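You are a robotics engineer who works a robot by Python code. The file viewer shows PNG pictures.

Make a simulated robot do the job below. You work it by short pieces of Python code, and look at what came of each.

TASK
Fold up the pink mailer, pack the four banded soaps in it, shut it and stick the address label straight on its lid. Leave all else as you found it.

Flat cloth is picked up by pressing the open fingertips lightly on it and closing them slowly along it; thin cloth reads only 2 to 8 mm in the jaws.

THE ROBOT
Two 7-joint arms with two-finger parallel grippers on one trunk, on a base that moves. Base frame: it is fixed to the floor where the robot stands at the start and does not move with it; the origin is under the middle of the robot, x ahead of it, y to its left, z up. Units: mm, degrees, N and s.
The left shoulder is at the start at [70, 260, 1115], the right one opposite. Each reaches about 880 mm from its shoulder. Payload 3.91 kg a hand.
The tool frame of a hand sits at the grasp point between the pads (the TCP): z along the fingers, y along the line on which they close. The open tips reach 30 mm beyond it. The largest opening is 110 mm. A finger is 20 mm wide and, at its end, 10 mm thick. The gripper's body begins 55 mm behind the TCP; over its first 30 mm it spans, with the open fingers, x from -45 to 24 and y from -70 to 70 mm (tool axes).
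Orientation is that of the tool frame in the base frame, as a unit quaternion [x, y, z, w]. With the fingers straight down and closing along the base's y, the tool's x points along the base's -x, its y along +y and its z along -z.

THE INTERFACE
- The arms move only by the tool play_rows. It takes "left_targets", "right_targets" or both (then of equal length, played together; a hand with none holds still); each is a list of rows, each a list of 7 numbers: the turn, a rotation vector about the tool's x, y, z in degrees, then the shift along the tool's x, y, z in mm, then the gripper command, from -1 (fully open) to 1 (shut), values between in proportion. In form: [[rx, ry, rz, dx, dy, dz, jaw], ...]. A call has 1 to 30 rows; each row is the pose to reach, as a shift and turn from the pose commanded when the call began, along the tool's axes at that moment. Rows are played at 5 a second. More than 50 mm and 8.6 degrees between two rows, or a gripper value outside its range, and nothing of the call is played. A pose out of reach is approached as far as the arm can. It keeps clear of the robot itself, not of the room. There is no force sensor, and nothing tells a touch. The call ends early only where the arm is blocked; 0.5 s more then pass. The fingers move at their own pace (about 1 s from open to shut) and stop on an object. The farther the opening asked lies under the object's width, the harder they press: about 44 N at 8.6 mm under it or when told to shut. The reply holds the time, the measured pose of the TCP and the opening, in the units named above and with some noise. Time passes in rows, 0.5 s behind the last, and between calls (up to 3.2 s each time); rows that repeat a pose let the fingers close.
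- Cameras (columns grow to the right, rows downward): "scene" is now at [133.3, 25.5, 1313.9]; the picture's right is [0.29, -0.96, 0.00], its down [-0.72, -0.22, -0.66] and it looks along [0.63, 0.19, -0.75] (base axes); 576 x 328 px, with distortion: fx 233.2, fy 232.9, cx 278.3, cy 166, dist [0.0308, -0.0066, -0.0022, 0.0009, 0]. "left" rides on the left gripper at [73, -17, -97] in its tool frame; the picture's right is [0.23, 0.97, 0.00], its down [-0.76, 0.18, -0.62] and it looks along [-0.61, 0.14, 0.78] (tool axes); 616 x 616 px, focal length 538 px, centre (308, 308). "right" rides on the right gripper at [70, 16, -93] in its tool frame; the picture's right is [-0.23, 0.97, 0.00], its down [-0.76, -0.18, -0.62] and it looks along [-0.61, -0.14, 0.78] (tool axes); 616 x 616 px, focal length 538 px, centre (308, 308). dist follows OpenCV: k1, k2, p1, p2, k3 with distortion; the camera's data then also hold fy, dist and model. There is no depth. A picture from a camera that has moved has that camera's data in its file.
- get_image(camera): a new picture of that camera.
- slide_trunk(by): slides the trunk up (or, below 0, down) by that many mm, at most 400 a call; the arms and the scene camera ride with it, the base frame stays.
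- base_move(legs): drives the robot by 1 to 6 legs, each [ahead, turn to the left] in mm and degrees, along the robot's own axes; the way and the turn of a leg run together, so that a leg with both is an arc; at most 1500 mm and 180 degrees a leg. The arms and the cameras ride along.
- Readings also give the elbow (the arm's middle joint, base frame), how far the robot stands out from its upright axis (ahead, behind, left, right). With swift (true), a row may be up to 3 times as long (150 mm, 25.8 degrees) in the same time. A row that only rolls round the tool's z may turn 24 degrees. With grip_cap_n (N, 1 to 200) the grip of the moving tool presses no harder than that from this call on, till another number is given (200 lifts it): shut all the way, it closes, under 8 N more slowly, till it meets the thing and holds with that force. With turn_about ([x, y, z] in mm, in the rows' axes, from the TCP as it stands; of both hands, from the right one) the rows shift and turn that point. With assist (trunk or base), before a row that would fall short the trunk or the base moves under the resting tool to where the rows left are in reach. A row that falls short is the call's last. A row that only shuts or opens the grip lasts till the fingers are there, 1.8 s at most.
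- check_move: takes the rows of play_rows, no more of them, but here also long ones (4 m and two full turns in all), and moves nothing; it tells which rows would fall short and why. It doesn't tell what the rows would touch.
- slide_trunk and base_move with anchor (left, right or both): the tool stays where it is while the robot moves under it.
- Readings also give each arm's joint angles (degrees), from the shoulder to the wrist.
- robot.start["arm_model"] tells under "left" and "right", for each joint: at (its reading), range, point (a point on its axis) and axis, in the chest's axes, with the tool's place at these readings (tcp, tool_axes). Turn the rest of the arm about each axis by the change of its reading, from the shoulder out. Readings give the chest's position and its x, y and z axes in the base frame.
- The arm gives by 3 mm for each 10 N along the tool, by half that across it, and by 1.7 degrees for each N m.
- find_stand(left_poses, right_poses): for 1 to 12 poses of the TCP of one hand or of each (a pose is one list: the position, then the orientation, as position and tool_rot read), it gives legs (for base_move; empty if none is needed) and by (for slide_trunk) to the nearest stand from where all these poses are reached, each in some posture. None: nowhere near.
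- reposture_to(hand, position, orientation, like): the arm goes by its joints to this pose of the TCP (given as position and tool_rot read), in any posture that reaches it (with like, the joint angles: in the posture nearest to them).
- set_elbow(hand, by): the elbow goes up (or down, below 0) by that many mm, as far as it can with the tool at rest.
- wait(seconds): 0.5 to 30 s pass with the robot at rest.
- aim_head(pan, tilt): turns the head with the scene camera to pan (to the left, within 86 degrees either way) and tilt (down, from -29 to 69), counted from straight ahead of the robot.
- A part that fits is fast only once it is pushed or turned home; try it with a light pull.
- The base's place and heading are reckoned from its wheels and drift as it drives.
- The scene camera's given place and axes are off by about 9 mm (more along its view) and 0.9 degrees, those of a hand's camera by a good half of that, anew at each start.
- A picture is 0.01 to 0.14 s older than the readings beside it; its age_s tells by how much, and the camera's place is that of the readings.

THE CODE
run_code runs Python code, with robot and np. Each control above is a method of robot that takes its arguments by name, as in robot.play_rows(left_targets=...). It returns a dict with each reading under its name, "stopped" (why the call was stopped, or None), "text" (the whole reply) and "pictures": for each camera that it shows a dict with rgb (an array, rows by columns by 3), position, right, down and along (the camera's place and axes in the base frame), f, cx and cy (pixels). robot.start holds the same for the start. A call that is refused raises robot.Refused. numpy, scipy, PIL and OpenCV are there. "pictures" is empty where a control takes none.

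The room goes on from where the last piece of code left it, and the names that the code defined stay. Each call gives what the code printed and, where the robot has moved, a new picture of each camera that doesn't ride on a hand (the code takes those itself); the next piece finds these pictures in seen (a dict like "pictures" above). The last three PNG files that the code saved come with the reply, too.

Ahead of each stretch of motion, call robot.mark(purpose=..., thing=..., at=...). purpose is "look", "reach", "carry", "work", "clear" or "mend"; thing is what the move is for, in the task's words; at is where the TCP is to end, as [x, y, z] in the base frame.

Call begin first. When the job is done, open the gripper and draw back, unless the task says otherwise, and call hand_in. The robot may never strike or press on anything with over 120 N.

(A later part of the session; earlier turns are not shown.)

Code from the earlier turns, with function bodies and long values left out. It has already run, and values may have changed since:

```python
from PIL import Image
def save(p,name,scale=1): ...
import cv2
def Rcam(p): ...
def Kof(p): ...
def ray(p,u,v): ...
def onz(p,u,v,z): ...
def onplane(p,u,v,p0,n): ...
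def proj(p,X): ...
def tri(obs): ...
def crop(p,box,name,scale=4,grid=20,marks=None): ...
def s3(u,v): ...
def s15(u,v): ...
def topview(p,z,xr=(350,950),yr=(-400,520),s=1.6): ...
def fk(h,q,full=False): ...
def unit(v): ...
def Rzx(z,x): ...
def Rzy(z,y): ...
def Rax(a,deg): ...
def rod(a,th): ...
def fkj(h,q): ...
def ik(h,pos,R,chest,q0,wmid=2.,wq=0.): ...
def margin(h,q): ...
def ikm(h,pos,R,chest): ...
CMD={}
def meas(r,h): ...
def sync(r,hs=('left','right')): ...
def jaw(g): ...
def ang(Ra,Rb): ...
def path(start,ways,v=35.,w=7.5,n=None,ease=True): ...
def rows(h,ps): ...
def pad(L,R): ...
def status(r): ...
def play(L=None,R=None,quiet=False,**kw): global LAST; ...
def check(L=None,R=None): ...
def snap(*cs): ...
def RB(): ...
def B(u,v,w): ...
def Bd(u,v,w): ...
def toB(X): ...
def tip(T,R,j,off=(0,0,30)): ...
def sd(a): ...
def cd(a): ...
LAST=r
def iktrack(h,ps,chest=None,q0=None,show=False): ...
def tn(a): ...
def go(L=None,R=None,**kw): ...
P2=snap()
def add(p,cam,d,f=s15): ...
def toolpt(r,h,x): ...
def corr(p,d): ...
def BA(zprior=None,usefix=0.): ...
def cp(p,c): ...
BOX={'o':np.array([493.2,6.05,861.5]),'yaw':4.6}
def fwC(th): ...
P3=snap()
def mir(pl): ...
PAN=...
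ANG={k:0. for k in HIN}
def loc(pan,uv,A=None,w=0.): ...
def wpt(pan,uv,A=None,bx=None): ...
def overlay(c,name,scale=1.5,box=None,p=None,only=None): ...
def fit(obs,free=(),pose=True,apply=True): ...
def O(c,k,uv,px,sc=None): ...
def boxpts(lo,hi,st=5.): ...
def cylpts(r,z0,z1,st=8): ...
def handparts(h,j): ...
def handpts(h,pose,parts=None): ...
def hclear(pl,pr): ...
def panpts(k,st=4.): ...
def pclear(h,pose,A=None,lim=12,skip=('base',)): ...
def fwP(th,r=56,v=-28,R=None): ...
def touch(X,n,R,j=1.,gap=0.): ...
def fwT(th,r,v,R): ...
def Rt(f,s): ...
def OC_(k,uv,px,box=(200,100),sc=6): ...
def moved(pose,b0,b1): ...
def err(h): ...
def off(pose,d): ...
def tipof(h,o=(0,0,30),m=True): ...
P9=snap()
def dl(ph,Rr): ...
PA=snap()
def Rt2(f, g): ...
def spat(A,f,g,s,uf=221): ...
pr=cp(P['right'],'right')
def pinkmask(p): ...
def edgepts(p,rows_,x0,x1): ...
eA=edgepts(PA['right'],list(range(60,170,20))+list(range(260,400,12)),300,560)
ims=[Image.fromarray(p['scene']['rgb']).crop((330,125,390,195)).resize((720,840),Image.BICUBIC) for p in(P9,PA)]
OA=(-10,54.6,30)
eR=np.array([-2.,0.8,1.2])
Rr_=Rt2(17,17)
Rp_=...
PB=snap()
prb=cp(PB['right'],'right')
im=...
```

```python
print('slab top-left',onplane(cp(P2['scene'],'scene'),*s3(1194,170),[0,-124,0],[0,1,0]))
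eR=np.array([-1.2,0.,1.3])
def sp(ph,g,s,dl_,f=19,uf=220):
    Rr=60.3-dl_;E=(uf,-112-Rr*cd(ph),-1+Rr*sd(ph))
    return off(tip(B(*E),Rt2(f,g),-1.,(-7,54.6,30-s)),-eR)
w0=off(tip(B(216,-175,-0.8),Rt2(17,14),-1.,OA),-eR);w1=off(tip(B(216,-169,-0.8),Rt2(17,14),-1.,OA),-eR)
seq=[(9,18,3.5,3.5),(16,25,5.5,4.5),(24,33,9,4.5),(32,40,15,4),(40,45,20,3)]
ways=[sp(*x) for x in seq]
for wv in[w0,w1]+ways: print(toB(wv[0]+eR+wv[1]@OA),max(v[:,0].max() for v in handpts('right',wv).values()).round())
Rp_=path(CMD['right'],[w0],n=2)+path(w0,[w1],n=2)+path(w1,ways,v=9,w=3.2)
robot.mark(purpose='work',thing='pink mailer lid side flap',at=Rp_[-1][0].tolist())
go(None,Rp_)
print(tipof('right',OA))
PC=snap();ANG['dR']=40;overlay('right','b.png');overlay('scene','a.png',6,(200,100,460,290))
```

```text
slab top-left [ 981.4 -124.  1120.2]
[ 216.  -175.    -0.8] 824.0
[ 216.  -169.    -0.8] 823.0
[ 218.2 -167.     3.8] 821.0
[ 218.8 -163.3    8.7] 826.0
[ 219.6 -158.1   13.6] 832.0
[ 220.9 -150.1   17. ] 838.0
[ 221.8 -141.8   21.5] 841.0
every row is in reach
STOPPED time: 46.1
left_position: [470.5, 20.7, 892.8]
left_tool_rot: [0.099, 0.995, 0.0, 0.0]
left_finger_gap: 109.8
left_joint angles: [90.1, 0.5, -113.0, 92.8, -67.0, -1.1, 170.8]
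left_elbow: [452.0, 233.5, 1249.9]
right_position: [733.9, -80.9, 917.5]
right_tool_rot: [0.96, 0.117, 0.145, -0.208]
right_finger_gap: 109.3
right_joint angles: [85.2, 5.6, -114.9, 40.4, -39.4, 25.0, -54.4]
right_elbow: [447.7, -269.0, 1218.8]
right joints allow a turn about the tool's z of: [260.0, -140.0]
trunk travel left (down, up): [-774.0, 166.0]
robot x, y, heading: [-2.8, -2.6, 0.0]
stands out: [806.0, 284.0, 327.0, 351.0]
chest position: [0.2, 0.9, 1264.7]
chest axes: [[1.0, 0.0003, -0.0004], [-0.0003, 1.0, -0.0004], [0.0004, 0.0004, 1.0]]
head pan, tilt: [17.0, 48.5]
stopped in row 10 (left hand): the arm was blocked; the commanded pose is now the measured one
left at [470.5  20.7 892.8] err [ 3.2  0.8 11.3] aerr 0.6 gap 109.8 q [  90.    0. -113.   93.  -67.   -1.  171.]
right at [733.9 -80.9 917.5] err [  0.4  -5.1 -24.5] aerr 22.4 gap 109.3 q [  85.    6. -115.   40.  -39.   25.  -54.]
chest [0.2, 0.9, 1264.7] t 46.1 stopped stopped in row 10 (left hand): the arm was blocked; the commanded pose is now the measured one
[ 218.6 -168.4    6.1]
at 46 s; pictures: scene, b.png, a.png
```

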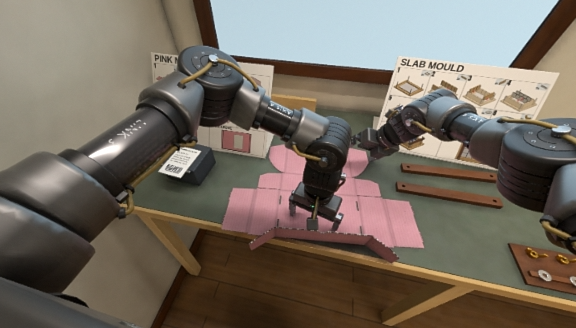

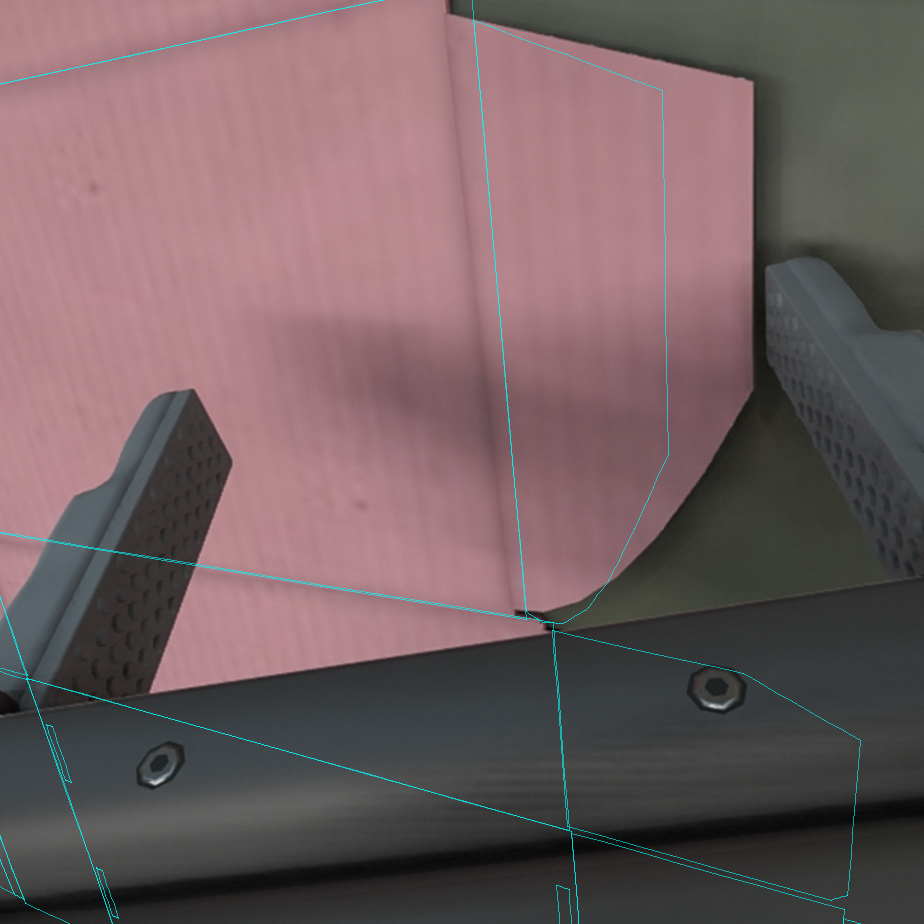

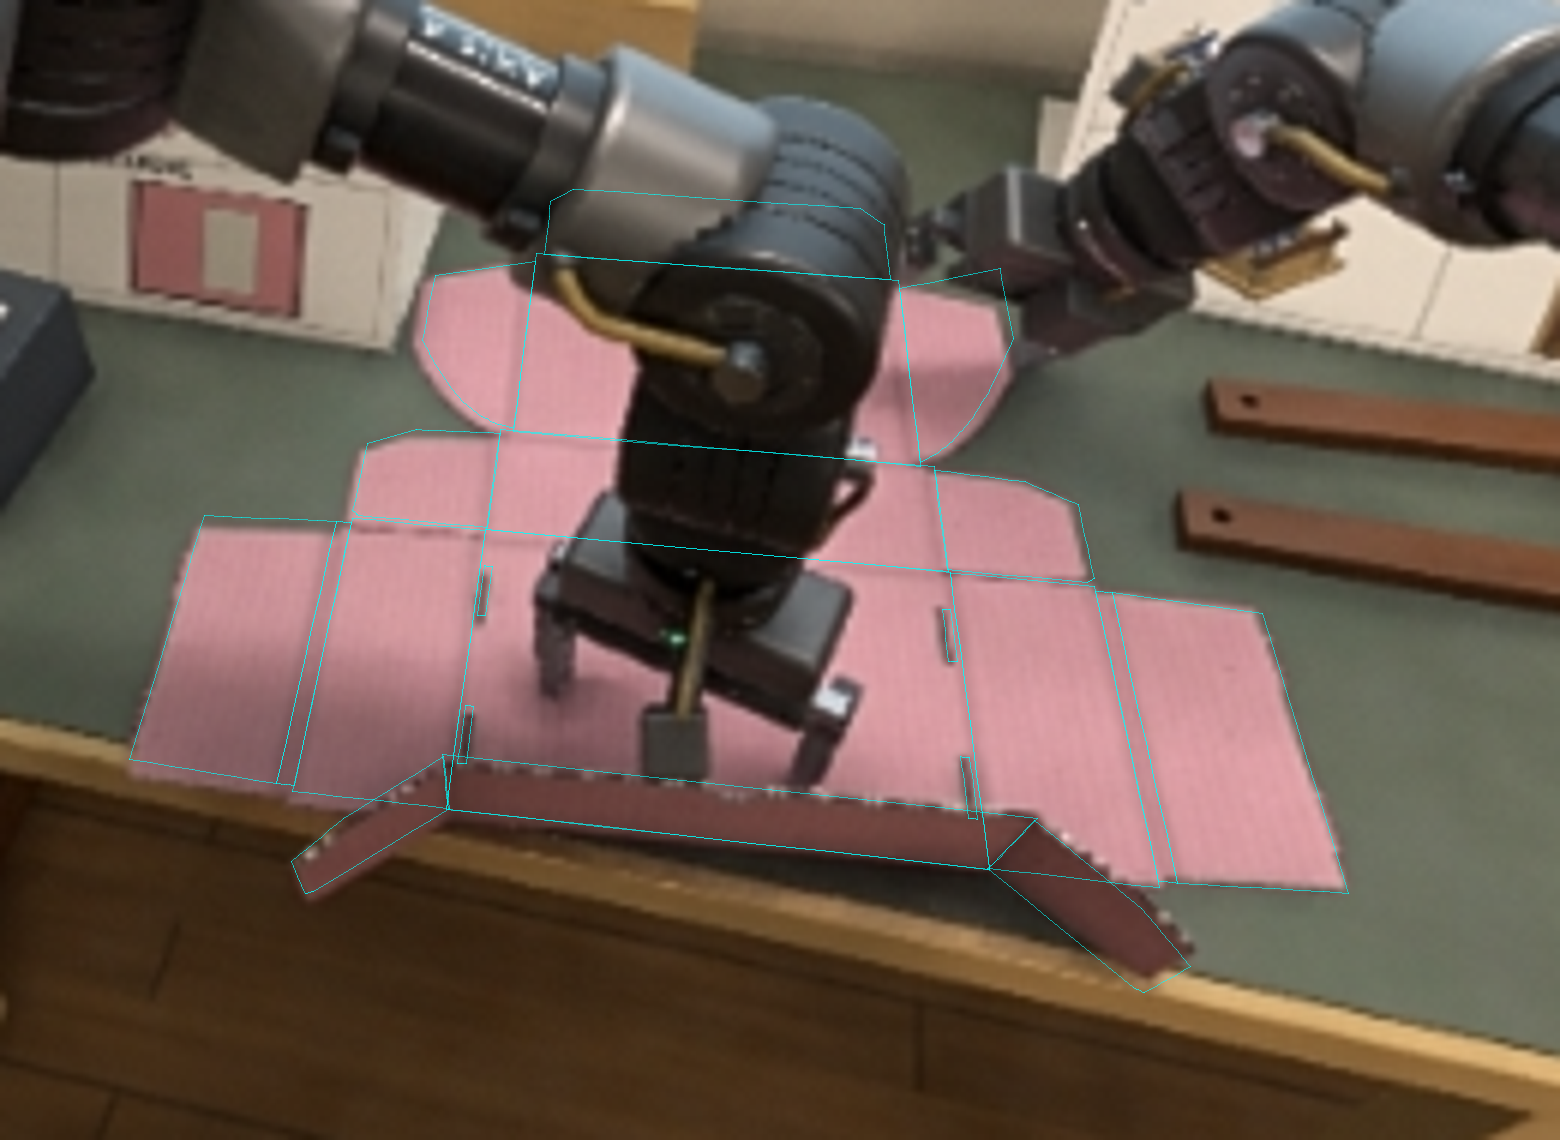

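```python
sync(LAST);PCr=LAST
ANG['dR']=12
fit([O('right','dR',(287,-111),(449,15)),O('right','dR',(266,-171.4),(753,81)),O('right','dR',(150,-111),(516,612)),O('right','dR',(211,-171.4),(753,389)),O('right','lid',(175,-68.9),(361,505)),O('right','eBR',(145.5,-118),(548,626)),OC_('iL',(70.7,267.5),(200,529)),OC_('iL',(-70.7,267.5),(128,776)),OC_('iR',(70.7,-267),(1258,612)),OC_('iR',(-70.7,-267),(1346,889)),OC_('dL',(267.5,171.4),(421,280))],free=('dR',))
prc=cp(PC['right'],'right')
for k,b in(('root far',(449,15)),('root near',(516,612)),('dot',(361,505))): print(k,toB(onz(prc,*s15(*b),862)))
for w in(0,4,8,12,16):
    a,b=[toB(onz(prc,*s15(*x),862+w)) for x in((753,81),(753,389))];print(w,a,b,round(a[0]-b[0],1))
print(tipof('right',OA),tipof('left'),np.degrees(np.arcsin(RB().T@CMD['right'][1][:,2])))
```

```text
pose [500.7   7.3 862. ] 11.66 {'dR': 7.5} res [1.8 0.6 4.5 1.1 2.9 3.9 0.6 0.8 1.3 1.2 0.7]
root far [ 287.4 -111.3    0. ]
root near [ 147.9 -110.8    0. ]
dot [175.3 -67.6   0. ]
0 [ 266.3 -169.8    0. ] [ 209.  -169.7    0. ] 57.3
4 [ 266.1 -170.3    4. ] [ 210.1 -170.3    4. ] 55.9
8 [ 265.9 -170.8    8. ] [ 211.3 -170.8    8. ] 54.6
12 [ 265.7 -171.3   12. ] [ 212.5 -171.3   12. ] 53.2
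16 [ 265.5 -171.9   16. ] [ 213.7 -171.8   16. ] 51.8
[ 216.  -172.5    6.1] [-26.9  19.2   0.8] [ 18.2  22.2 -60.6]
at 46 s; pictures: none, as the robot has not moved
```

```python
def sp(ph,g,s,dl_,f=19,uf=220):
    Rr=60.2-dl_;E=(uf,-111.2-Rr*cd(ph),-1+Rr*sd(ph))
    return off(tip(B(*E),Rt2(f,g),-1.,(-7,54.6,30-s)),-eR)
Lp_=path(CMD['left'],[off(CMD['left'],(0,0,-8))],n=3,ease=False)
w0=off(tip(B(216,-172,1.6),Rt2(18,22),-1.,OA),-eR);w1=off(tip(B(216,-167.3,1.6),Rt2(18,23),-1.,OA),-eR)
seq=[(12,27,6.5,2.5),(19,33,9,3),(26,38,13,3),(33,42,17,3),(40,45,21,2.5)]
ways=[sp(*x) for x in seq]
for wv in[w0,w1]+ways: print(toB(wv[0]+eR+wv[1]@OA))
Rp_=path(CMD['right'],[w0],n=3)+path(w0,[w1],n=2)+path(w1,ways,v=9,w=3.2)
robot.mark(purpose='work',thing='pink mailer lid side flap',at=Rp_[-1][0].tolist())
go(Lp_,Rp_)
print(tipof('right',OA))
PD=snap();ANG['dR']=40;overlay('right','b.png');overlay('scene','a.png',6,(200,100,460,290))
```

```text
[ 216.  -172.     1.6]
[ 216.  -167.3    1.6]
[ 219.  -164.7    4.5]
[ 219.6 -160.4    9.5]
[ 220.5 -154.6   13.4]
[ 221.3 -147.8   17.2]
[ 222.  -140.6   21.1]
every row is in reach
left at [468.4  20.7 893.2] err [-2.1  0.   8.4] aerr 0.8 gap 109.9 q [  90.    1. -113.   92.  -67.   -1.  171.]
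right at [734.2 -72.  942.7] err [-0.2 -1.6  1.1] aerr 0.2 gap 109.5 q [  80.    4. -115.   23.  -28.   55.  -57.]
chest [-1.9, -1.9, 1264.4] t 49.3 stopped None
[ 222.7 -142.4   20.9]
at 49 s; pictures: scene, b.png, a.png
```

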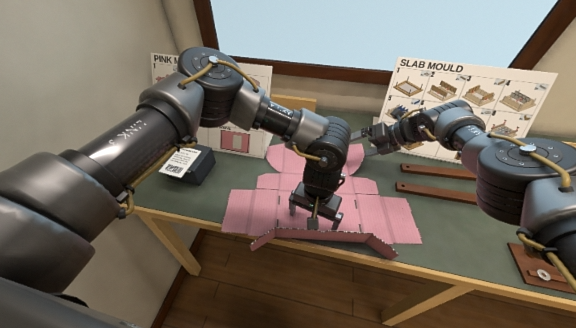

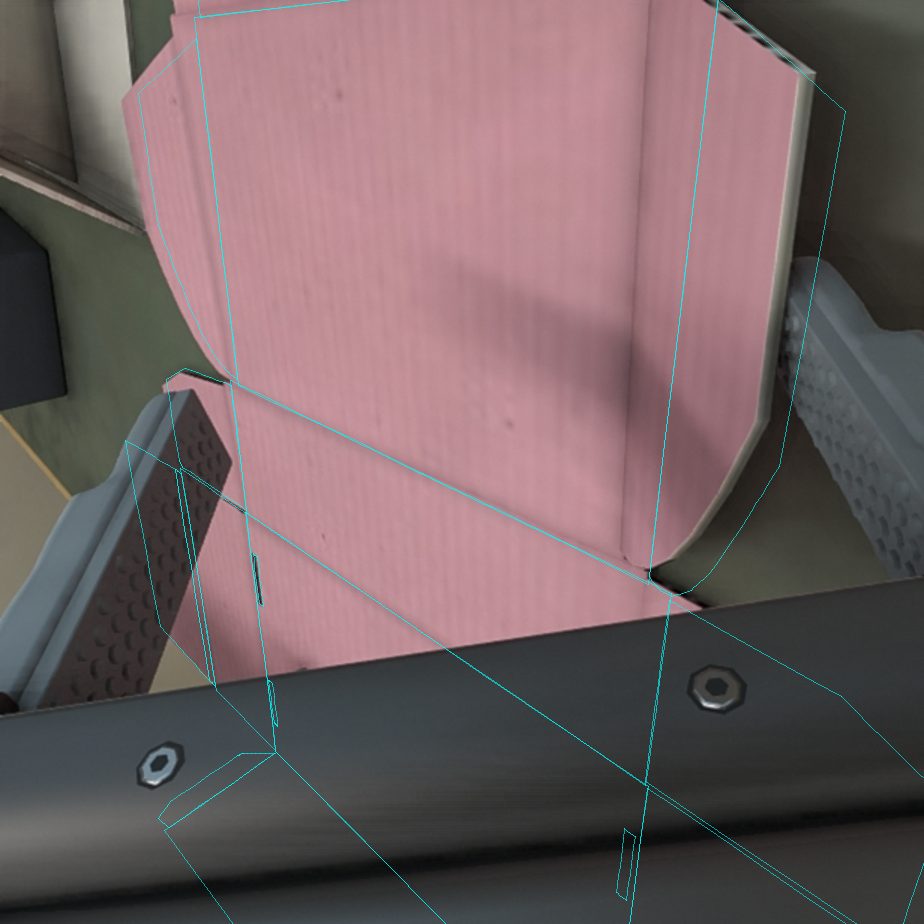

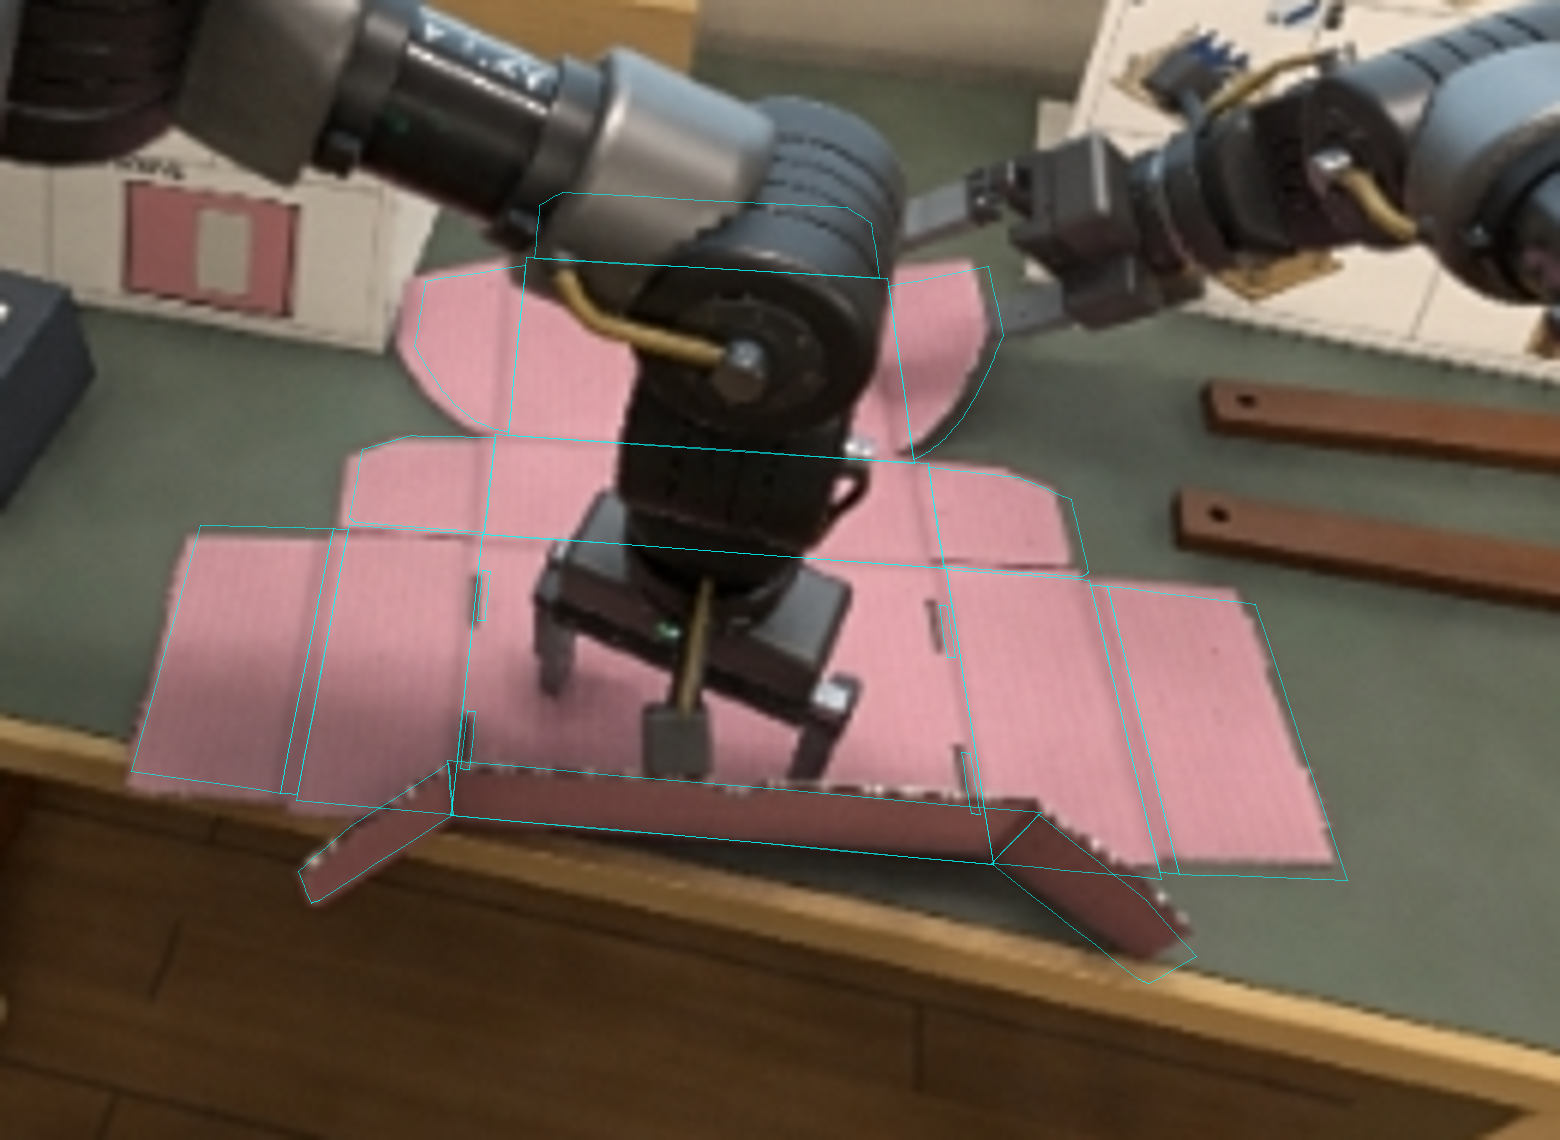

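```python
ANG['dR']=33
fit([O('right','dR',(266,-171.4),(803,73)),O('right','dR',(150,-111),(624,557)),O('right','dR',(211,-171.4),(757,418)),O('right','lid',(175,-68.9),(509,424)),O('right','lid',(264.8,1.8),(338,95)),O('right','dL',(267.5,171.4),(122,101)),OC_('iL',(70.7,267.5),(188,537)),OC_('iL',(-70.7,267.5),(124,785)),OC_('iR',(70.7,-267),(1236,592)),OC_('iR',(-70.7,-267),(1335,862)),OC_('dL',(267.5,171.4),(404,281))],free=('dR','back','lid'))
pm,Rm=meas(LAST,'right')
for uf in(211.5,220,230,240): print(uf,Rm.T@(wpt('dR',[(uf,-171.4)])[0]-pm))
overlay('right','b.png');crop(PD['right'],(440,120,616,330),'a.png',5,10)
```

```text
pose [502.3  11.4 862. ] 13.43 {'dR': 33.9, 'back': 1.4, 'lid': -0.4} res [0.6 5.9 0.7 1.2 4.  1.4 0.6 0.6 1.2 1.2 0.5]
211.5 [-9.2 49.2 12.6]
220 [-1.2 50.9 14.7]
230 [ 8.3 52.9 17.1]
240 [17.8 54.8 19.5]
at 49 s; pictures: b.png, a.png
```

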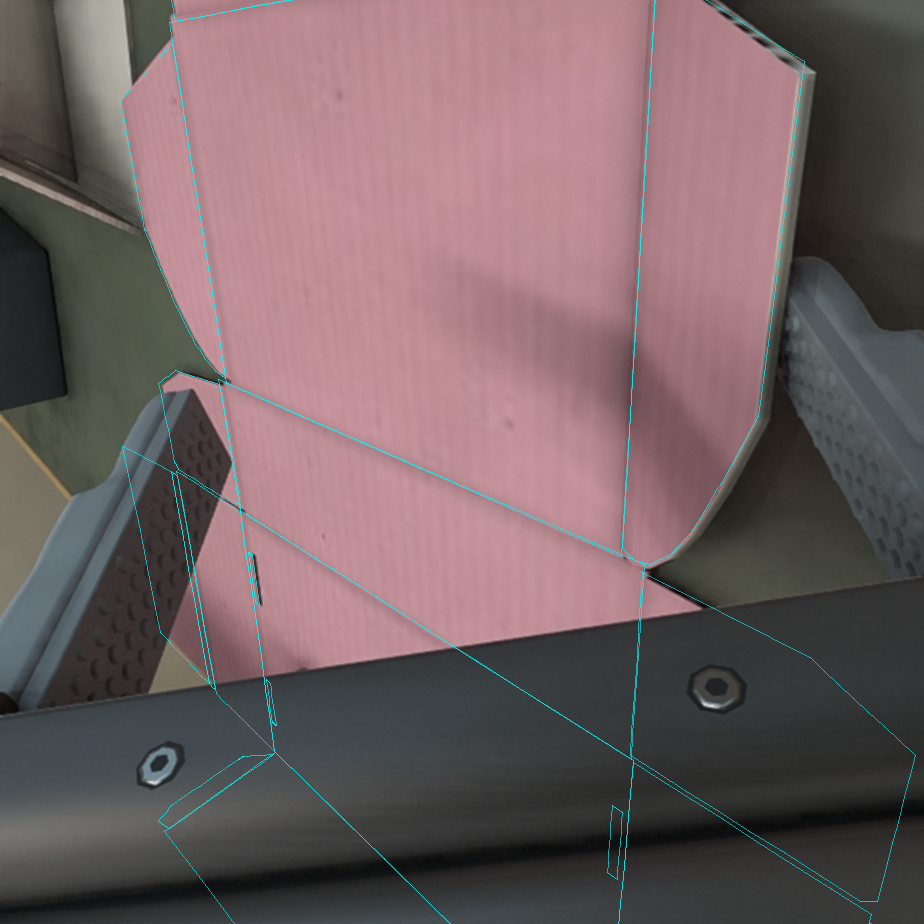

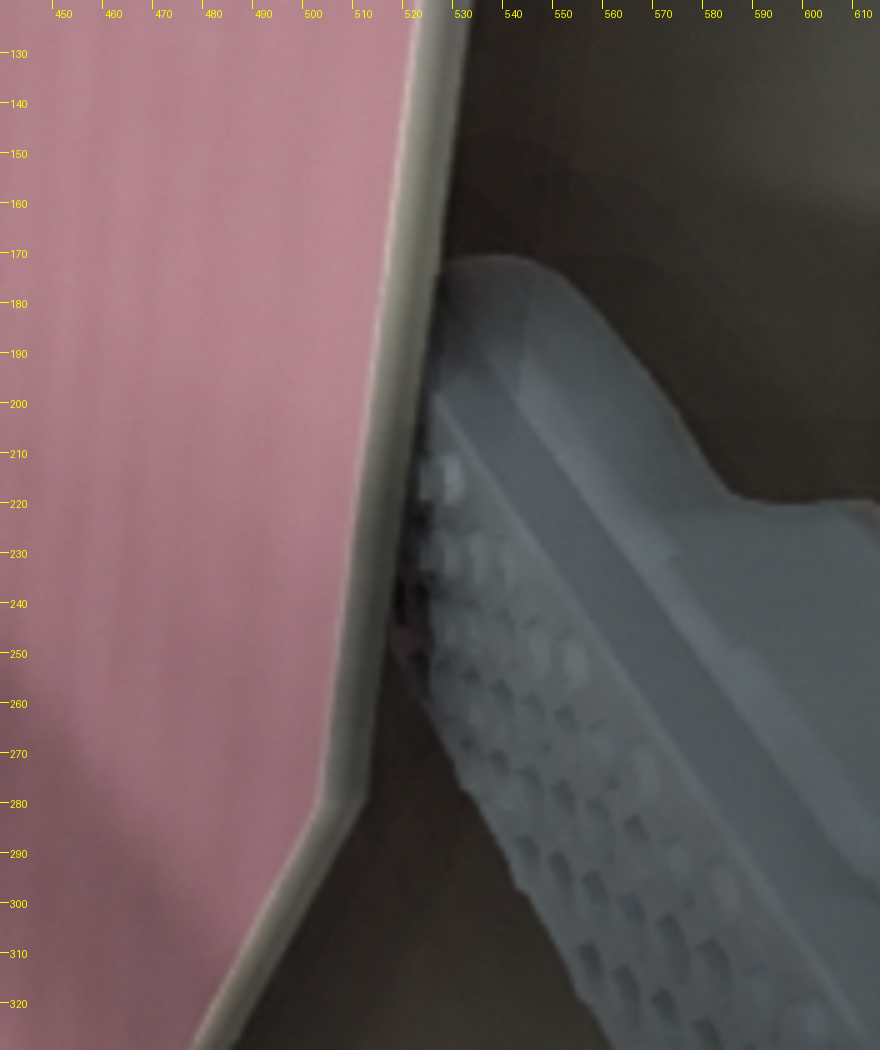

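```python
def panframe(k,A):
    X=loc(k,[(0,0),(1,0),(0,1)],A);o=X[0];eu=X[1]-o;ev=X[2]-o;return o,eu,ev,np.cross(eu,ev)   # box frame; n = inner side
def onpanel(h,k,A,uv,R,j,anchor,parts=('f+','f-'),gap=0.,th=1.5):
    """anchor (tool point) under flat point uv of panel k, then backed off along the outer normal till the fingers just touch"""
    A2=dict(ANG);A2.update(A);o,eu,ev,n=panframe(k,A2);Rb=RB().T@R
    D=handparts(h,j);X=np.vstack([D[p] for p in parts]);X=X[X[:,2]>-25]
    p=o+eu*uv[0]+ev*uv[1]-Rb@np.array(anchor,float);Y=X@Rb.T+p-o
    pl=np.array(PAN[k],np.float32);ins=np.array([cv2.pointPolygonTest(pl,(float(a),float(b)),False)>=0 for a,b in zip(Y@eu,Y@ev)])
    d=(Y@n)[ins].max();return (B(*(p-n*(d+th+gap))),R,j)
ANG.update(back=0,lid=0,dR=34)
AT=(0,59.6,30)
o,eu,ev,n=panframe('dR',ANG);t=tipof('right',AT)-o;print('tip centre on flap',t@eu,t@ev,t@n)
seq=[({'dR':37,'back':10,'lid':4},19,46,-159),({'dR':40,'back':22,'lid':10},20,47,-157),({'dR':43,'back':35,'lid':18},22,48,-155),({'dR':45,'back':49,'lid':26},24,48,-154),({'dR':47,'back':62,'lid':34},26,48,-153)]
eR=np.array([-1.,-.5,1.])
ways=[off(onpanel('right','dR',A,(232,vv),Rt2(f,g),-1.,AT,('f+',)),-eR) for A,f,g,vv in seq];hL=(meas(LAST,'left')[0],CMD['left'][1],-1.)
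for x,wv in zip(seq,ways): print(x,toB(wv[0]+wv[1]@AT),hclear(hL,wv),pclear('right',wv,x[0],lim=15),pclear('left',hL,x[0]),wpt('dL',[(267.5,171.4)],{**ANG,**x[0]}))
print(tipof('right',AT))
```

```text
tip centre on flap 226.19296858394569 -160.52203884252992 -8.248743803722764
({'dR': 37, 'back': 10, 'lid': 4}, 19, 46, -159) [ 224.1 -154.    53. ] (163.2, 'body', 'body') {'f+/dR': 2.6} {'f-/front': 11.6} [[718.2 239.1 903. ]]
({'dR': 40, 'back': 22, 'lid': 10}, 20, 47, -157) [ 202.9 -151.2   89.4] (150.0, 'body', 'body') {'f+/dR': 2.4} {'f-/front': 11.6} [[700.  234.8 951.4]]
({'dR': 43, 'back': 35, 'lid': 18}, 22, 48, -155) [ 168.6 -149.4  119.9] (126.9, 'wrist', 'body') {'f+/dR': 2.6} {'f-/front': 11.6} [[664.1 226.2 997.4]]
({'dR': 45, 'back': 49, 'lid': 26}, 24, 48, -154) [ 124.7 -148.7  138.5] (88.3, 'wrist', 'f-') {'f+/dR': 3.0} {'f-/front': 11.6} [[ 613.1  214.  1029.9]]
({'dR': 47, 'back': 62, 'lid': 34}, 26, 48, -153) [  80.1 -147.4  141.4] (53.9, 'wrist', 'f-') {'f+/dR': 2.7} {'f-/front': 11.6} [[ 558.2  200.9 1042.2]]
[ 226.2 -156.7   20.9]
at 49 s; pictures: none, as the robot has not moved
```

```python
dv=Bd(-5,-21,0)
Lp_=path(CMD['left'],[off(CMD['left'],dv)],n=6);Rp_=path(CMD['right'],[off(CMD['right'],dv*.66)],n=6)
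robot.mark(purpose='mend',thing='pink mailer, away from the sheet stand',at=Lp_[-1][0].tolist())
go(Lp_,Rp_)
BOX['o']=BOX['o']+dv*.72
PE=snap();overlay('right','b.png');overlay('scene','a.png',6,(200,100,460,290))
```

```text
every row is in reach
left at [470.9   1.5 893.4] err [0.4 2.4 8.6] aerr 0.2 gap 110.0 q [  90.   -2. -112.   89.  -68.   -0.  170.]
right at [733.2 -83.4 944. ] err [-1.2  1.3  2.4] aerr 0.3 gap 109.4 q [  81.    6. -115.   24.  -28.   55.  -58.]
chest [-2.7, 1.3, 1263.8] t 50.8 stopped None
at 51 s; pictures: scene, b.png, a.png
```

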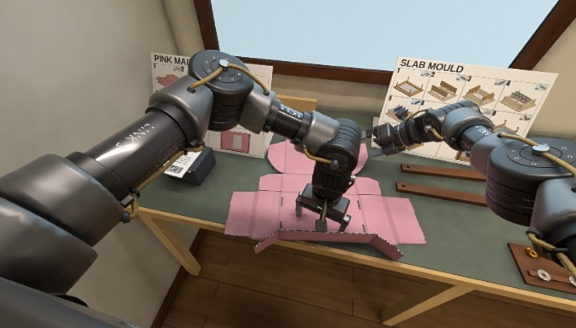

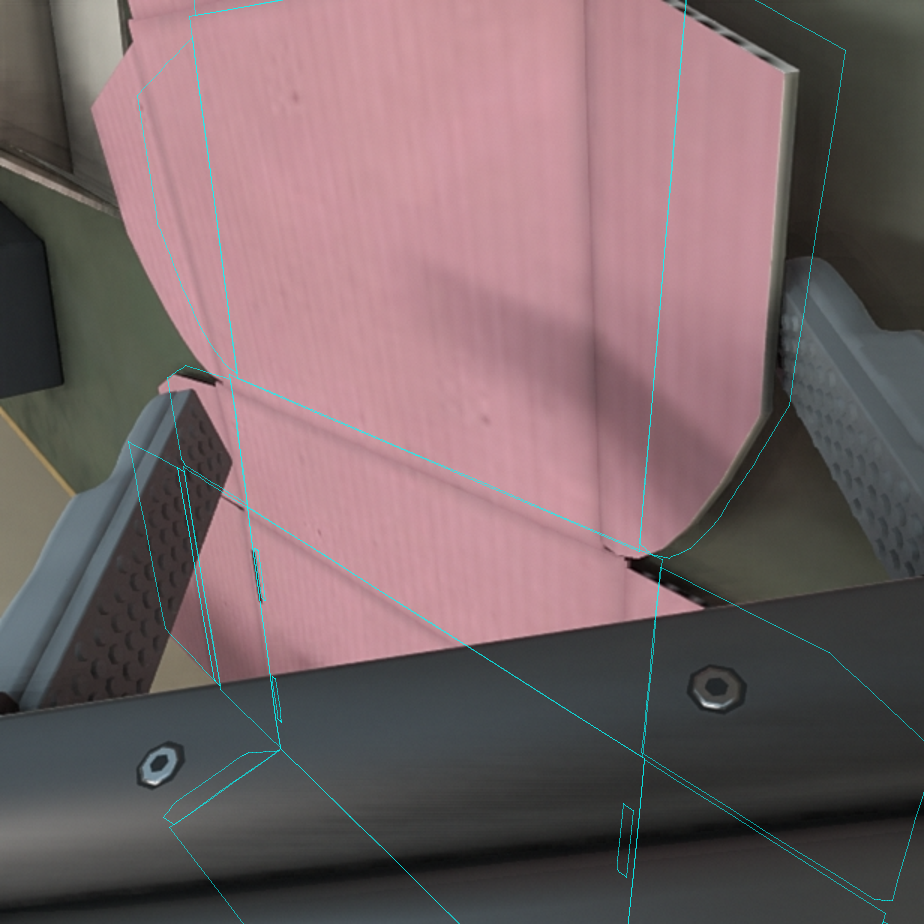

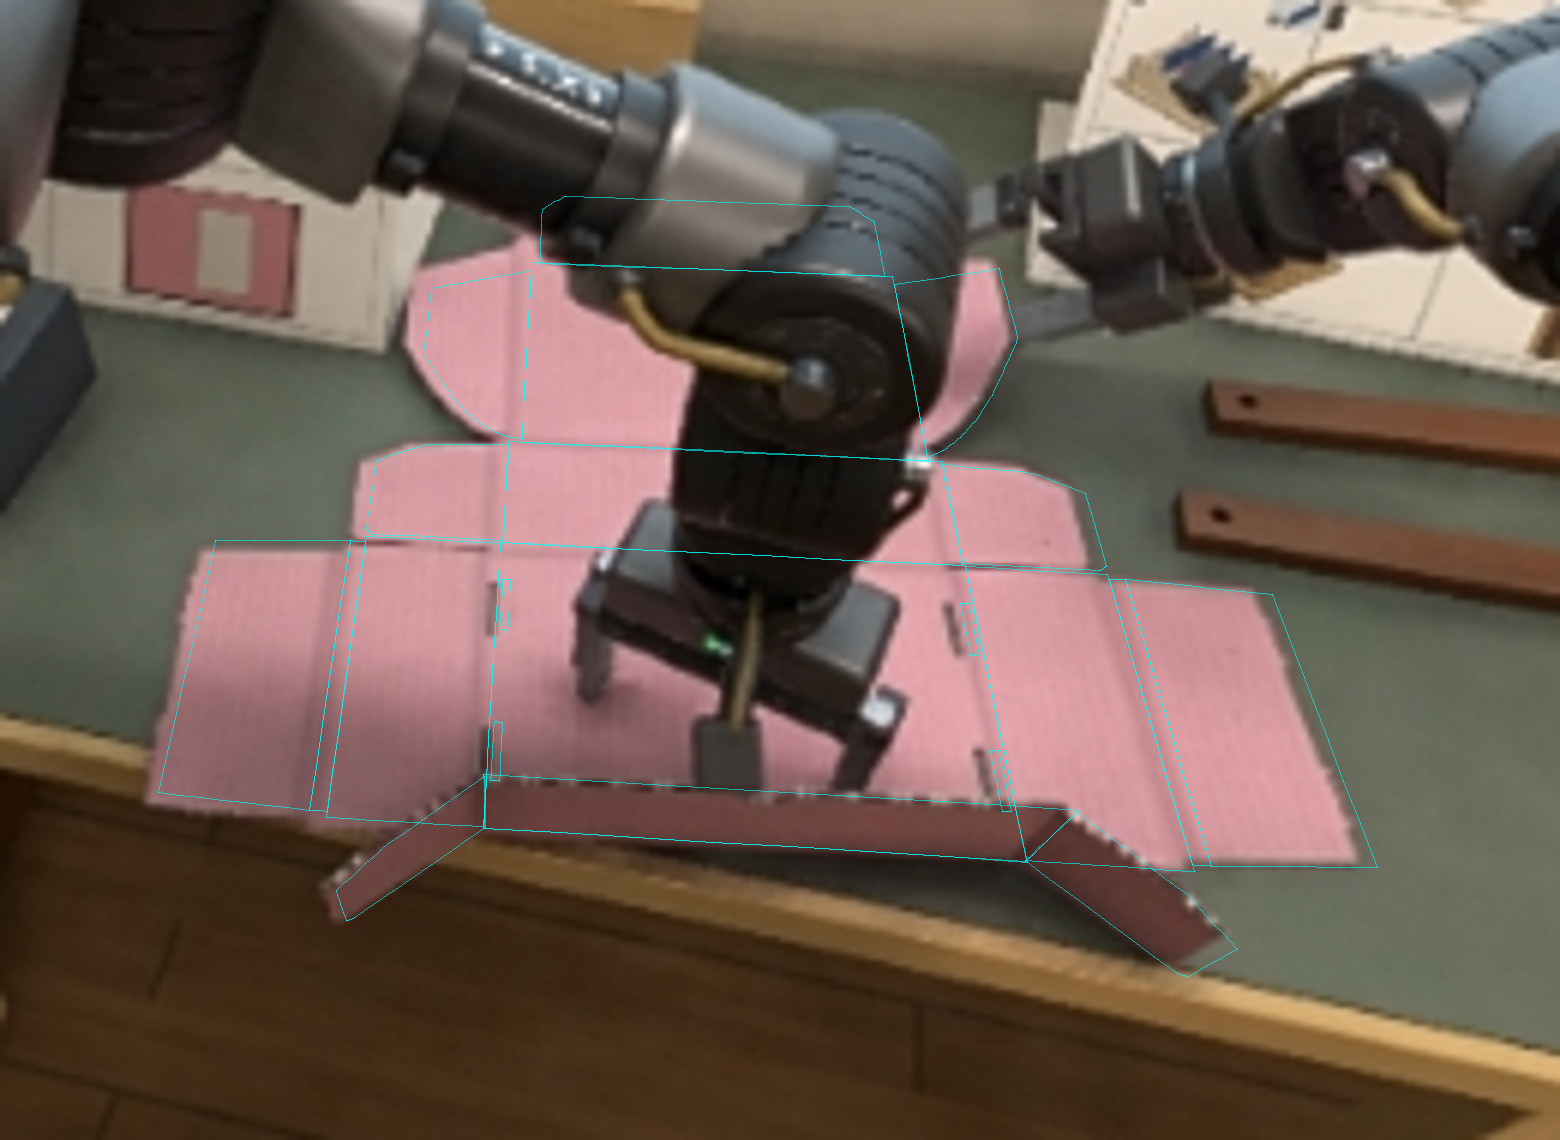

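```python
fit([O('right','dR',(266,-171.4),(784,71)),O('right','dR',(150,-111),(603,547)),O('right','dR',(211,-171.4),(762,410)),O('right','lid',(175,-68.9),(485,420)),O('right','lid',(264.8,1.8),(294,97)),O('right','dL',(267.5,171.4),(91,108)),O('right','eBR',(145.5,-118),(629,567)),OC_('iL',(70.7,267.5),(201,549)),OC_('iL',(-70.7,267.5),(146,803)),OC_('iR',(70.7,-267),(1256,594)),OC_('iR',(-70.7,-267),(1358,861)),OC_('dL',(267.5,171.4),(413,271))],free=('dR','back','lid'))
print(wpt('dL',[(211.5,171.4),(267.5,171.4)]))
psE=cp(PE['scene'],'scene');c0=onz(psE,(383+.5)/6-.5+200,(350+.5)/6-.5+100,860);print('sheet corner',c0)
print('sheet top',onplane(cp(P3['scene'],'scene'),*s3(822,198),[665,228,860],[-sd(4.6),cd(4.6),0]))
o,eu,ev,n=panframe('dR',ANG);t=tipof('right',AT)-o;print('tip centre on flap',t@eu,t@ev,t@n)
crop(PE['right'],(0,0,160,200),'a.png',5,10)
```

```text
pose [500.5  -0.1 862. ] 14.54 {'dR': 23.4, 'back': 5.5, 'lid': 0.7} res [0.8 5.  2.4 1.4 2.7 2.7 4.8 0.5 0.7 1.4 1.  0.3]
[[661.5 218.7 875.5]
 [715.4 232.7 881.5]]
sheet corner [666.1 236.1 860. ]
sheet top [ 819.5  240.4 1121.2]
tip centre on flap 225.76373711256093 -159.73536623257993 -13.270379943273495
at 51 s; pictures: a.png
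```

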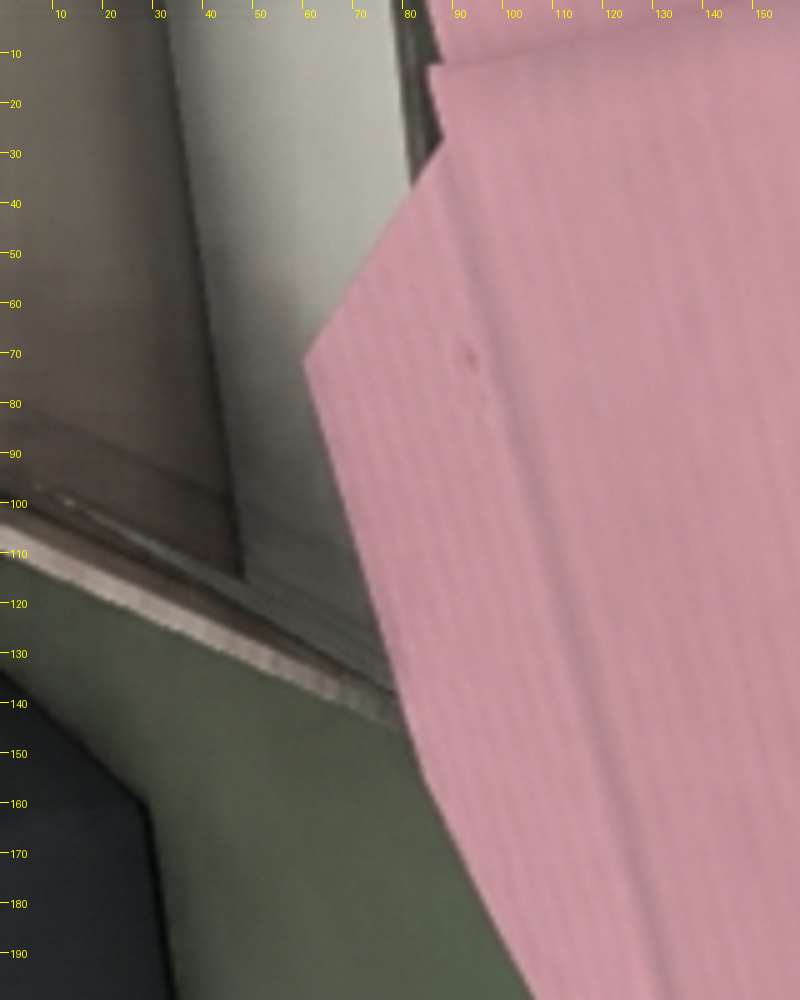

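```python
seq=[({'dR':29,'back':13,'lid':5},19,46,-159.5),({'dR':35,'back':23,'lid':11},20,47,-158),({'dR':40,'back':36,'lid':19},22,48,-156),({'dR':44,'back':50,'lid':27},24,48,-154.5),({'dR':47,'back':63,'lid':35},26,48,-153)]
ways=[off(onpanel('right','dR',A,(226,vv),Rt2(f,g),-1.,AT,('f+',)),-eR) for A,f,g,vv in seq];hL=(meas(LAST,'left')[0],CMD['left'][1],-1.)
print(tipof('right',AT))
for x,wv in zip(seq,ways): print(toB(wv[0]+wv[1]@AT),hclear(hL,wv),pclear('right',wv,x[0],lim=15),pclear('left',hL,x[0]))
Rp_=path(CMD['right'],ways,v=15);upways=ways;lowpose=CMD['right']
robot.mark(purpose='work',thing='pink mailer back wall and lid',at=Rp_[-1][0].tolist())
go(None,Rp_)
ANG.update(seq[-1][0]);PF=snap();overlay('right','b.png');overlay('scene','a.png',5,(200,50,460,290))
```

```text
[ 224.2 -161.    22.2]
[ 216.7 -157.7   53.4] (153.5, 'body', 'body') {'f+/dR': 2.0} {}
[ 197.5 -154.7   85.7] (141.2, 'body', 'body') {'f+/dR': 2.5} {}
[ 162.9 -151.6  116.1] (117.4, 'wrist', 'body') {'f+/dR': 3.0} {}
[ 119.8 -149.6  133.3] (78.2, 'wrist', 'f-') {'f+/dR': 2.6} {}
[  77.  -147.4  134.9] (44.1, 'wrist', 'f-') {'f+/dR': 2.7} {}
every row is in reach
left at [470.    1.5 892.7] err [-0.5  2.4  7.9] aerr 0.3 gap 110.0 q [  89.   -2. -112.   89.  -68.   -0.  170.]
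right at [ 578.7 -113.7 1057. ] err [-1.6 -0.2  2.3] aerr 0.3 gap 109.4 q [ 88.  41. -95.  97. -35.  20. -53.]
chest [-2.8, 1.2, 1263.8] t 54.6 stopped None
at 55 s; pictures: scene, b.png, a.png
```

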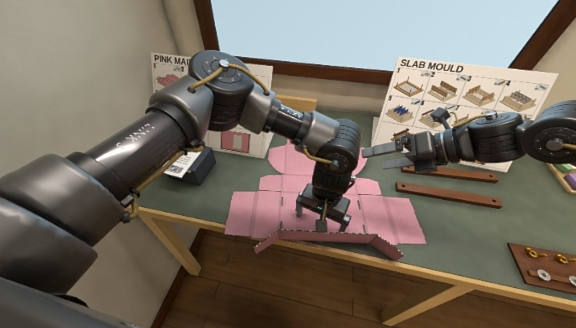

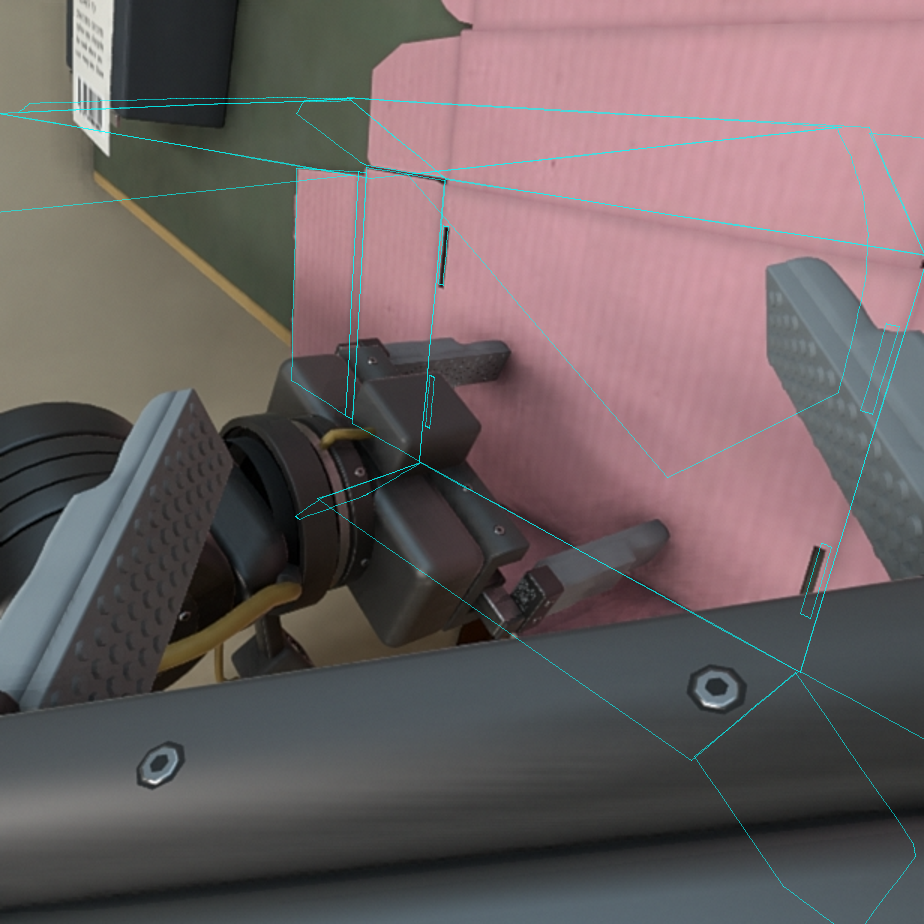

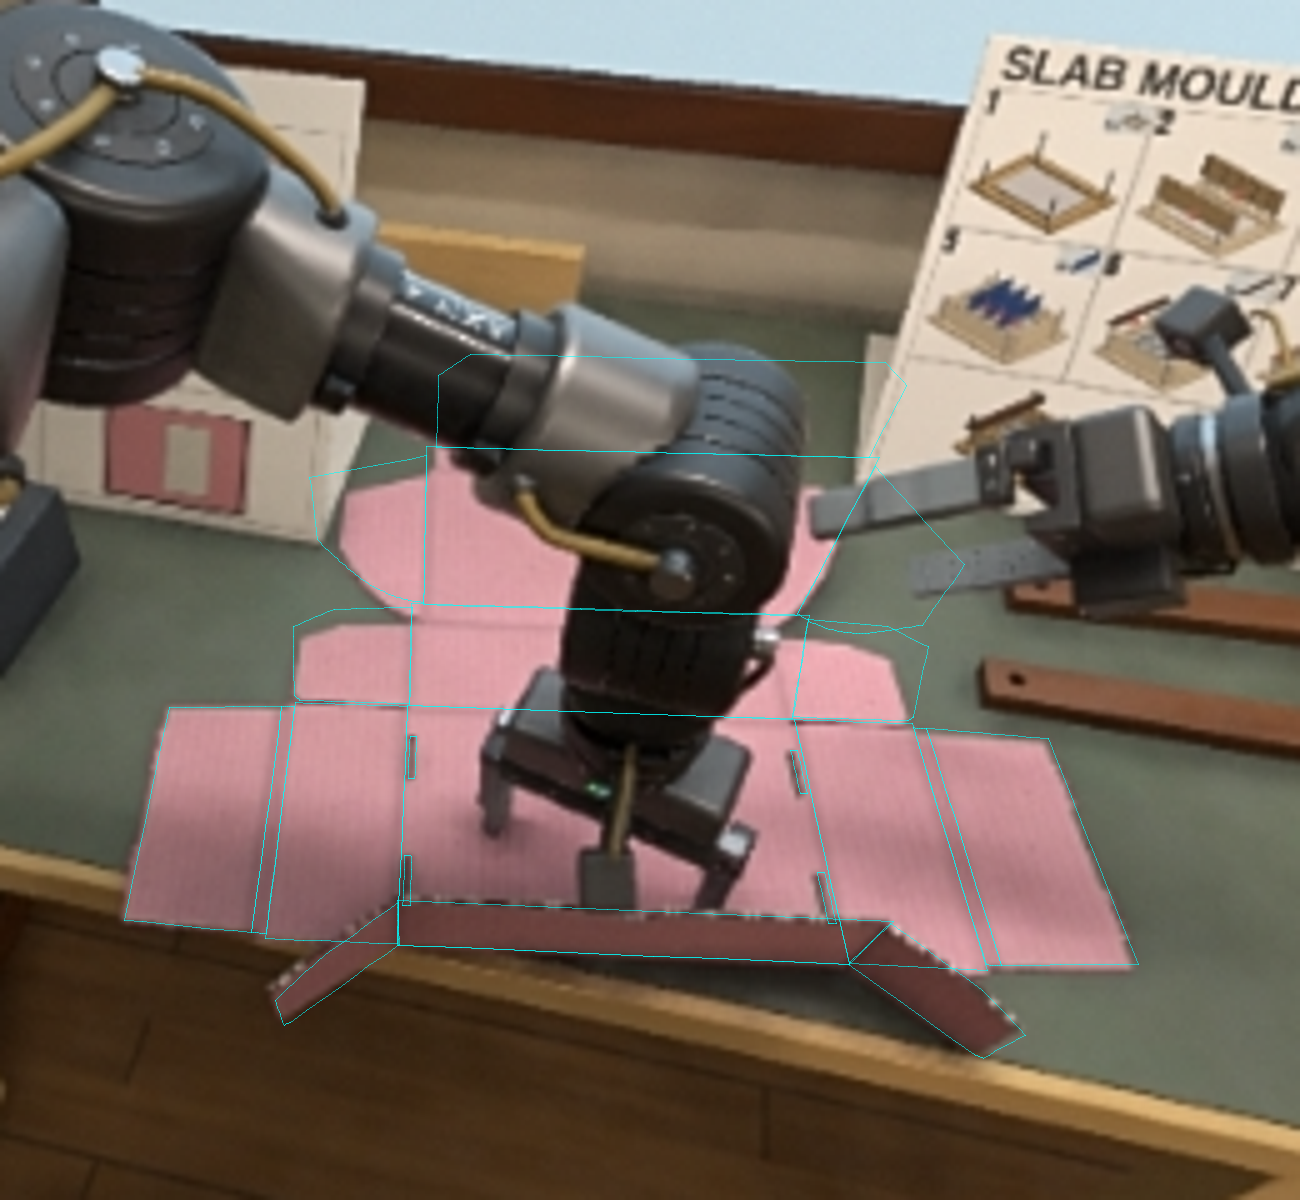

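```python
ANG.update(back=10,lid=5,dR=25)
def OS(k,uv,px): return OC_(k,uv,px,(200,50),5)
fit([O('right','back',(147.5,118.4),(472,26)),O('right','base',(78.6,119.2),(444,181)),O('right','eBL',(130,190.5),(372,70)),O('right','eBL',(142.5,165),(402,43)),O('right','back',(93.5,45.3),(553,162)),O('right','base',(78.6,-119.2),(922,264)),O('right','iL',(70.7,267.5),(296,168)),O('right','base',(-25.5,-115),(820,546)),
OS('iL',(-70.7,267.5),(123,919)),OS('iR',(70.7,-267),(1047,740)),OS('iR',(-70.7,-267),(1135,968)),OS('dL',(267.5,171.4),(347,494)),OS('dL',(211.5,171.4),(340,550)),OS('eBR',(130,-190.5),(891,661))],free=('back','lid'))
overlay('scene','a.png',8,(250,110,420,220))
```

```text
pose [498.6   0.9 862. ] 14.17 {'back': -1.8, 'lid': 2.8} res [7.6 0.9 1.4 0.7 0.8 1.3 0.2 1.8 0.3 0.6 0.4 0.1 0.  0.1]
at 55 s; pictures: a.png
```

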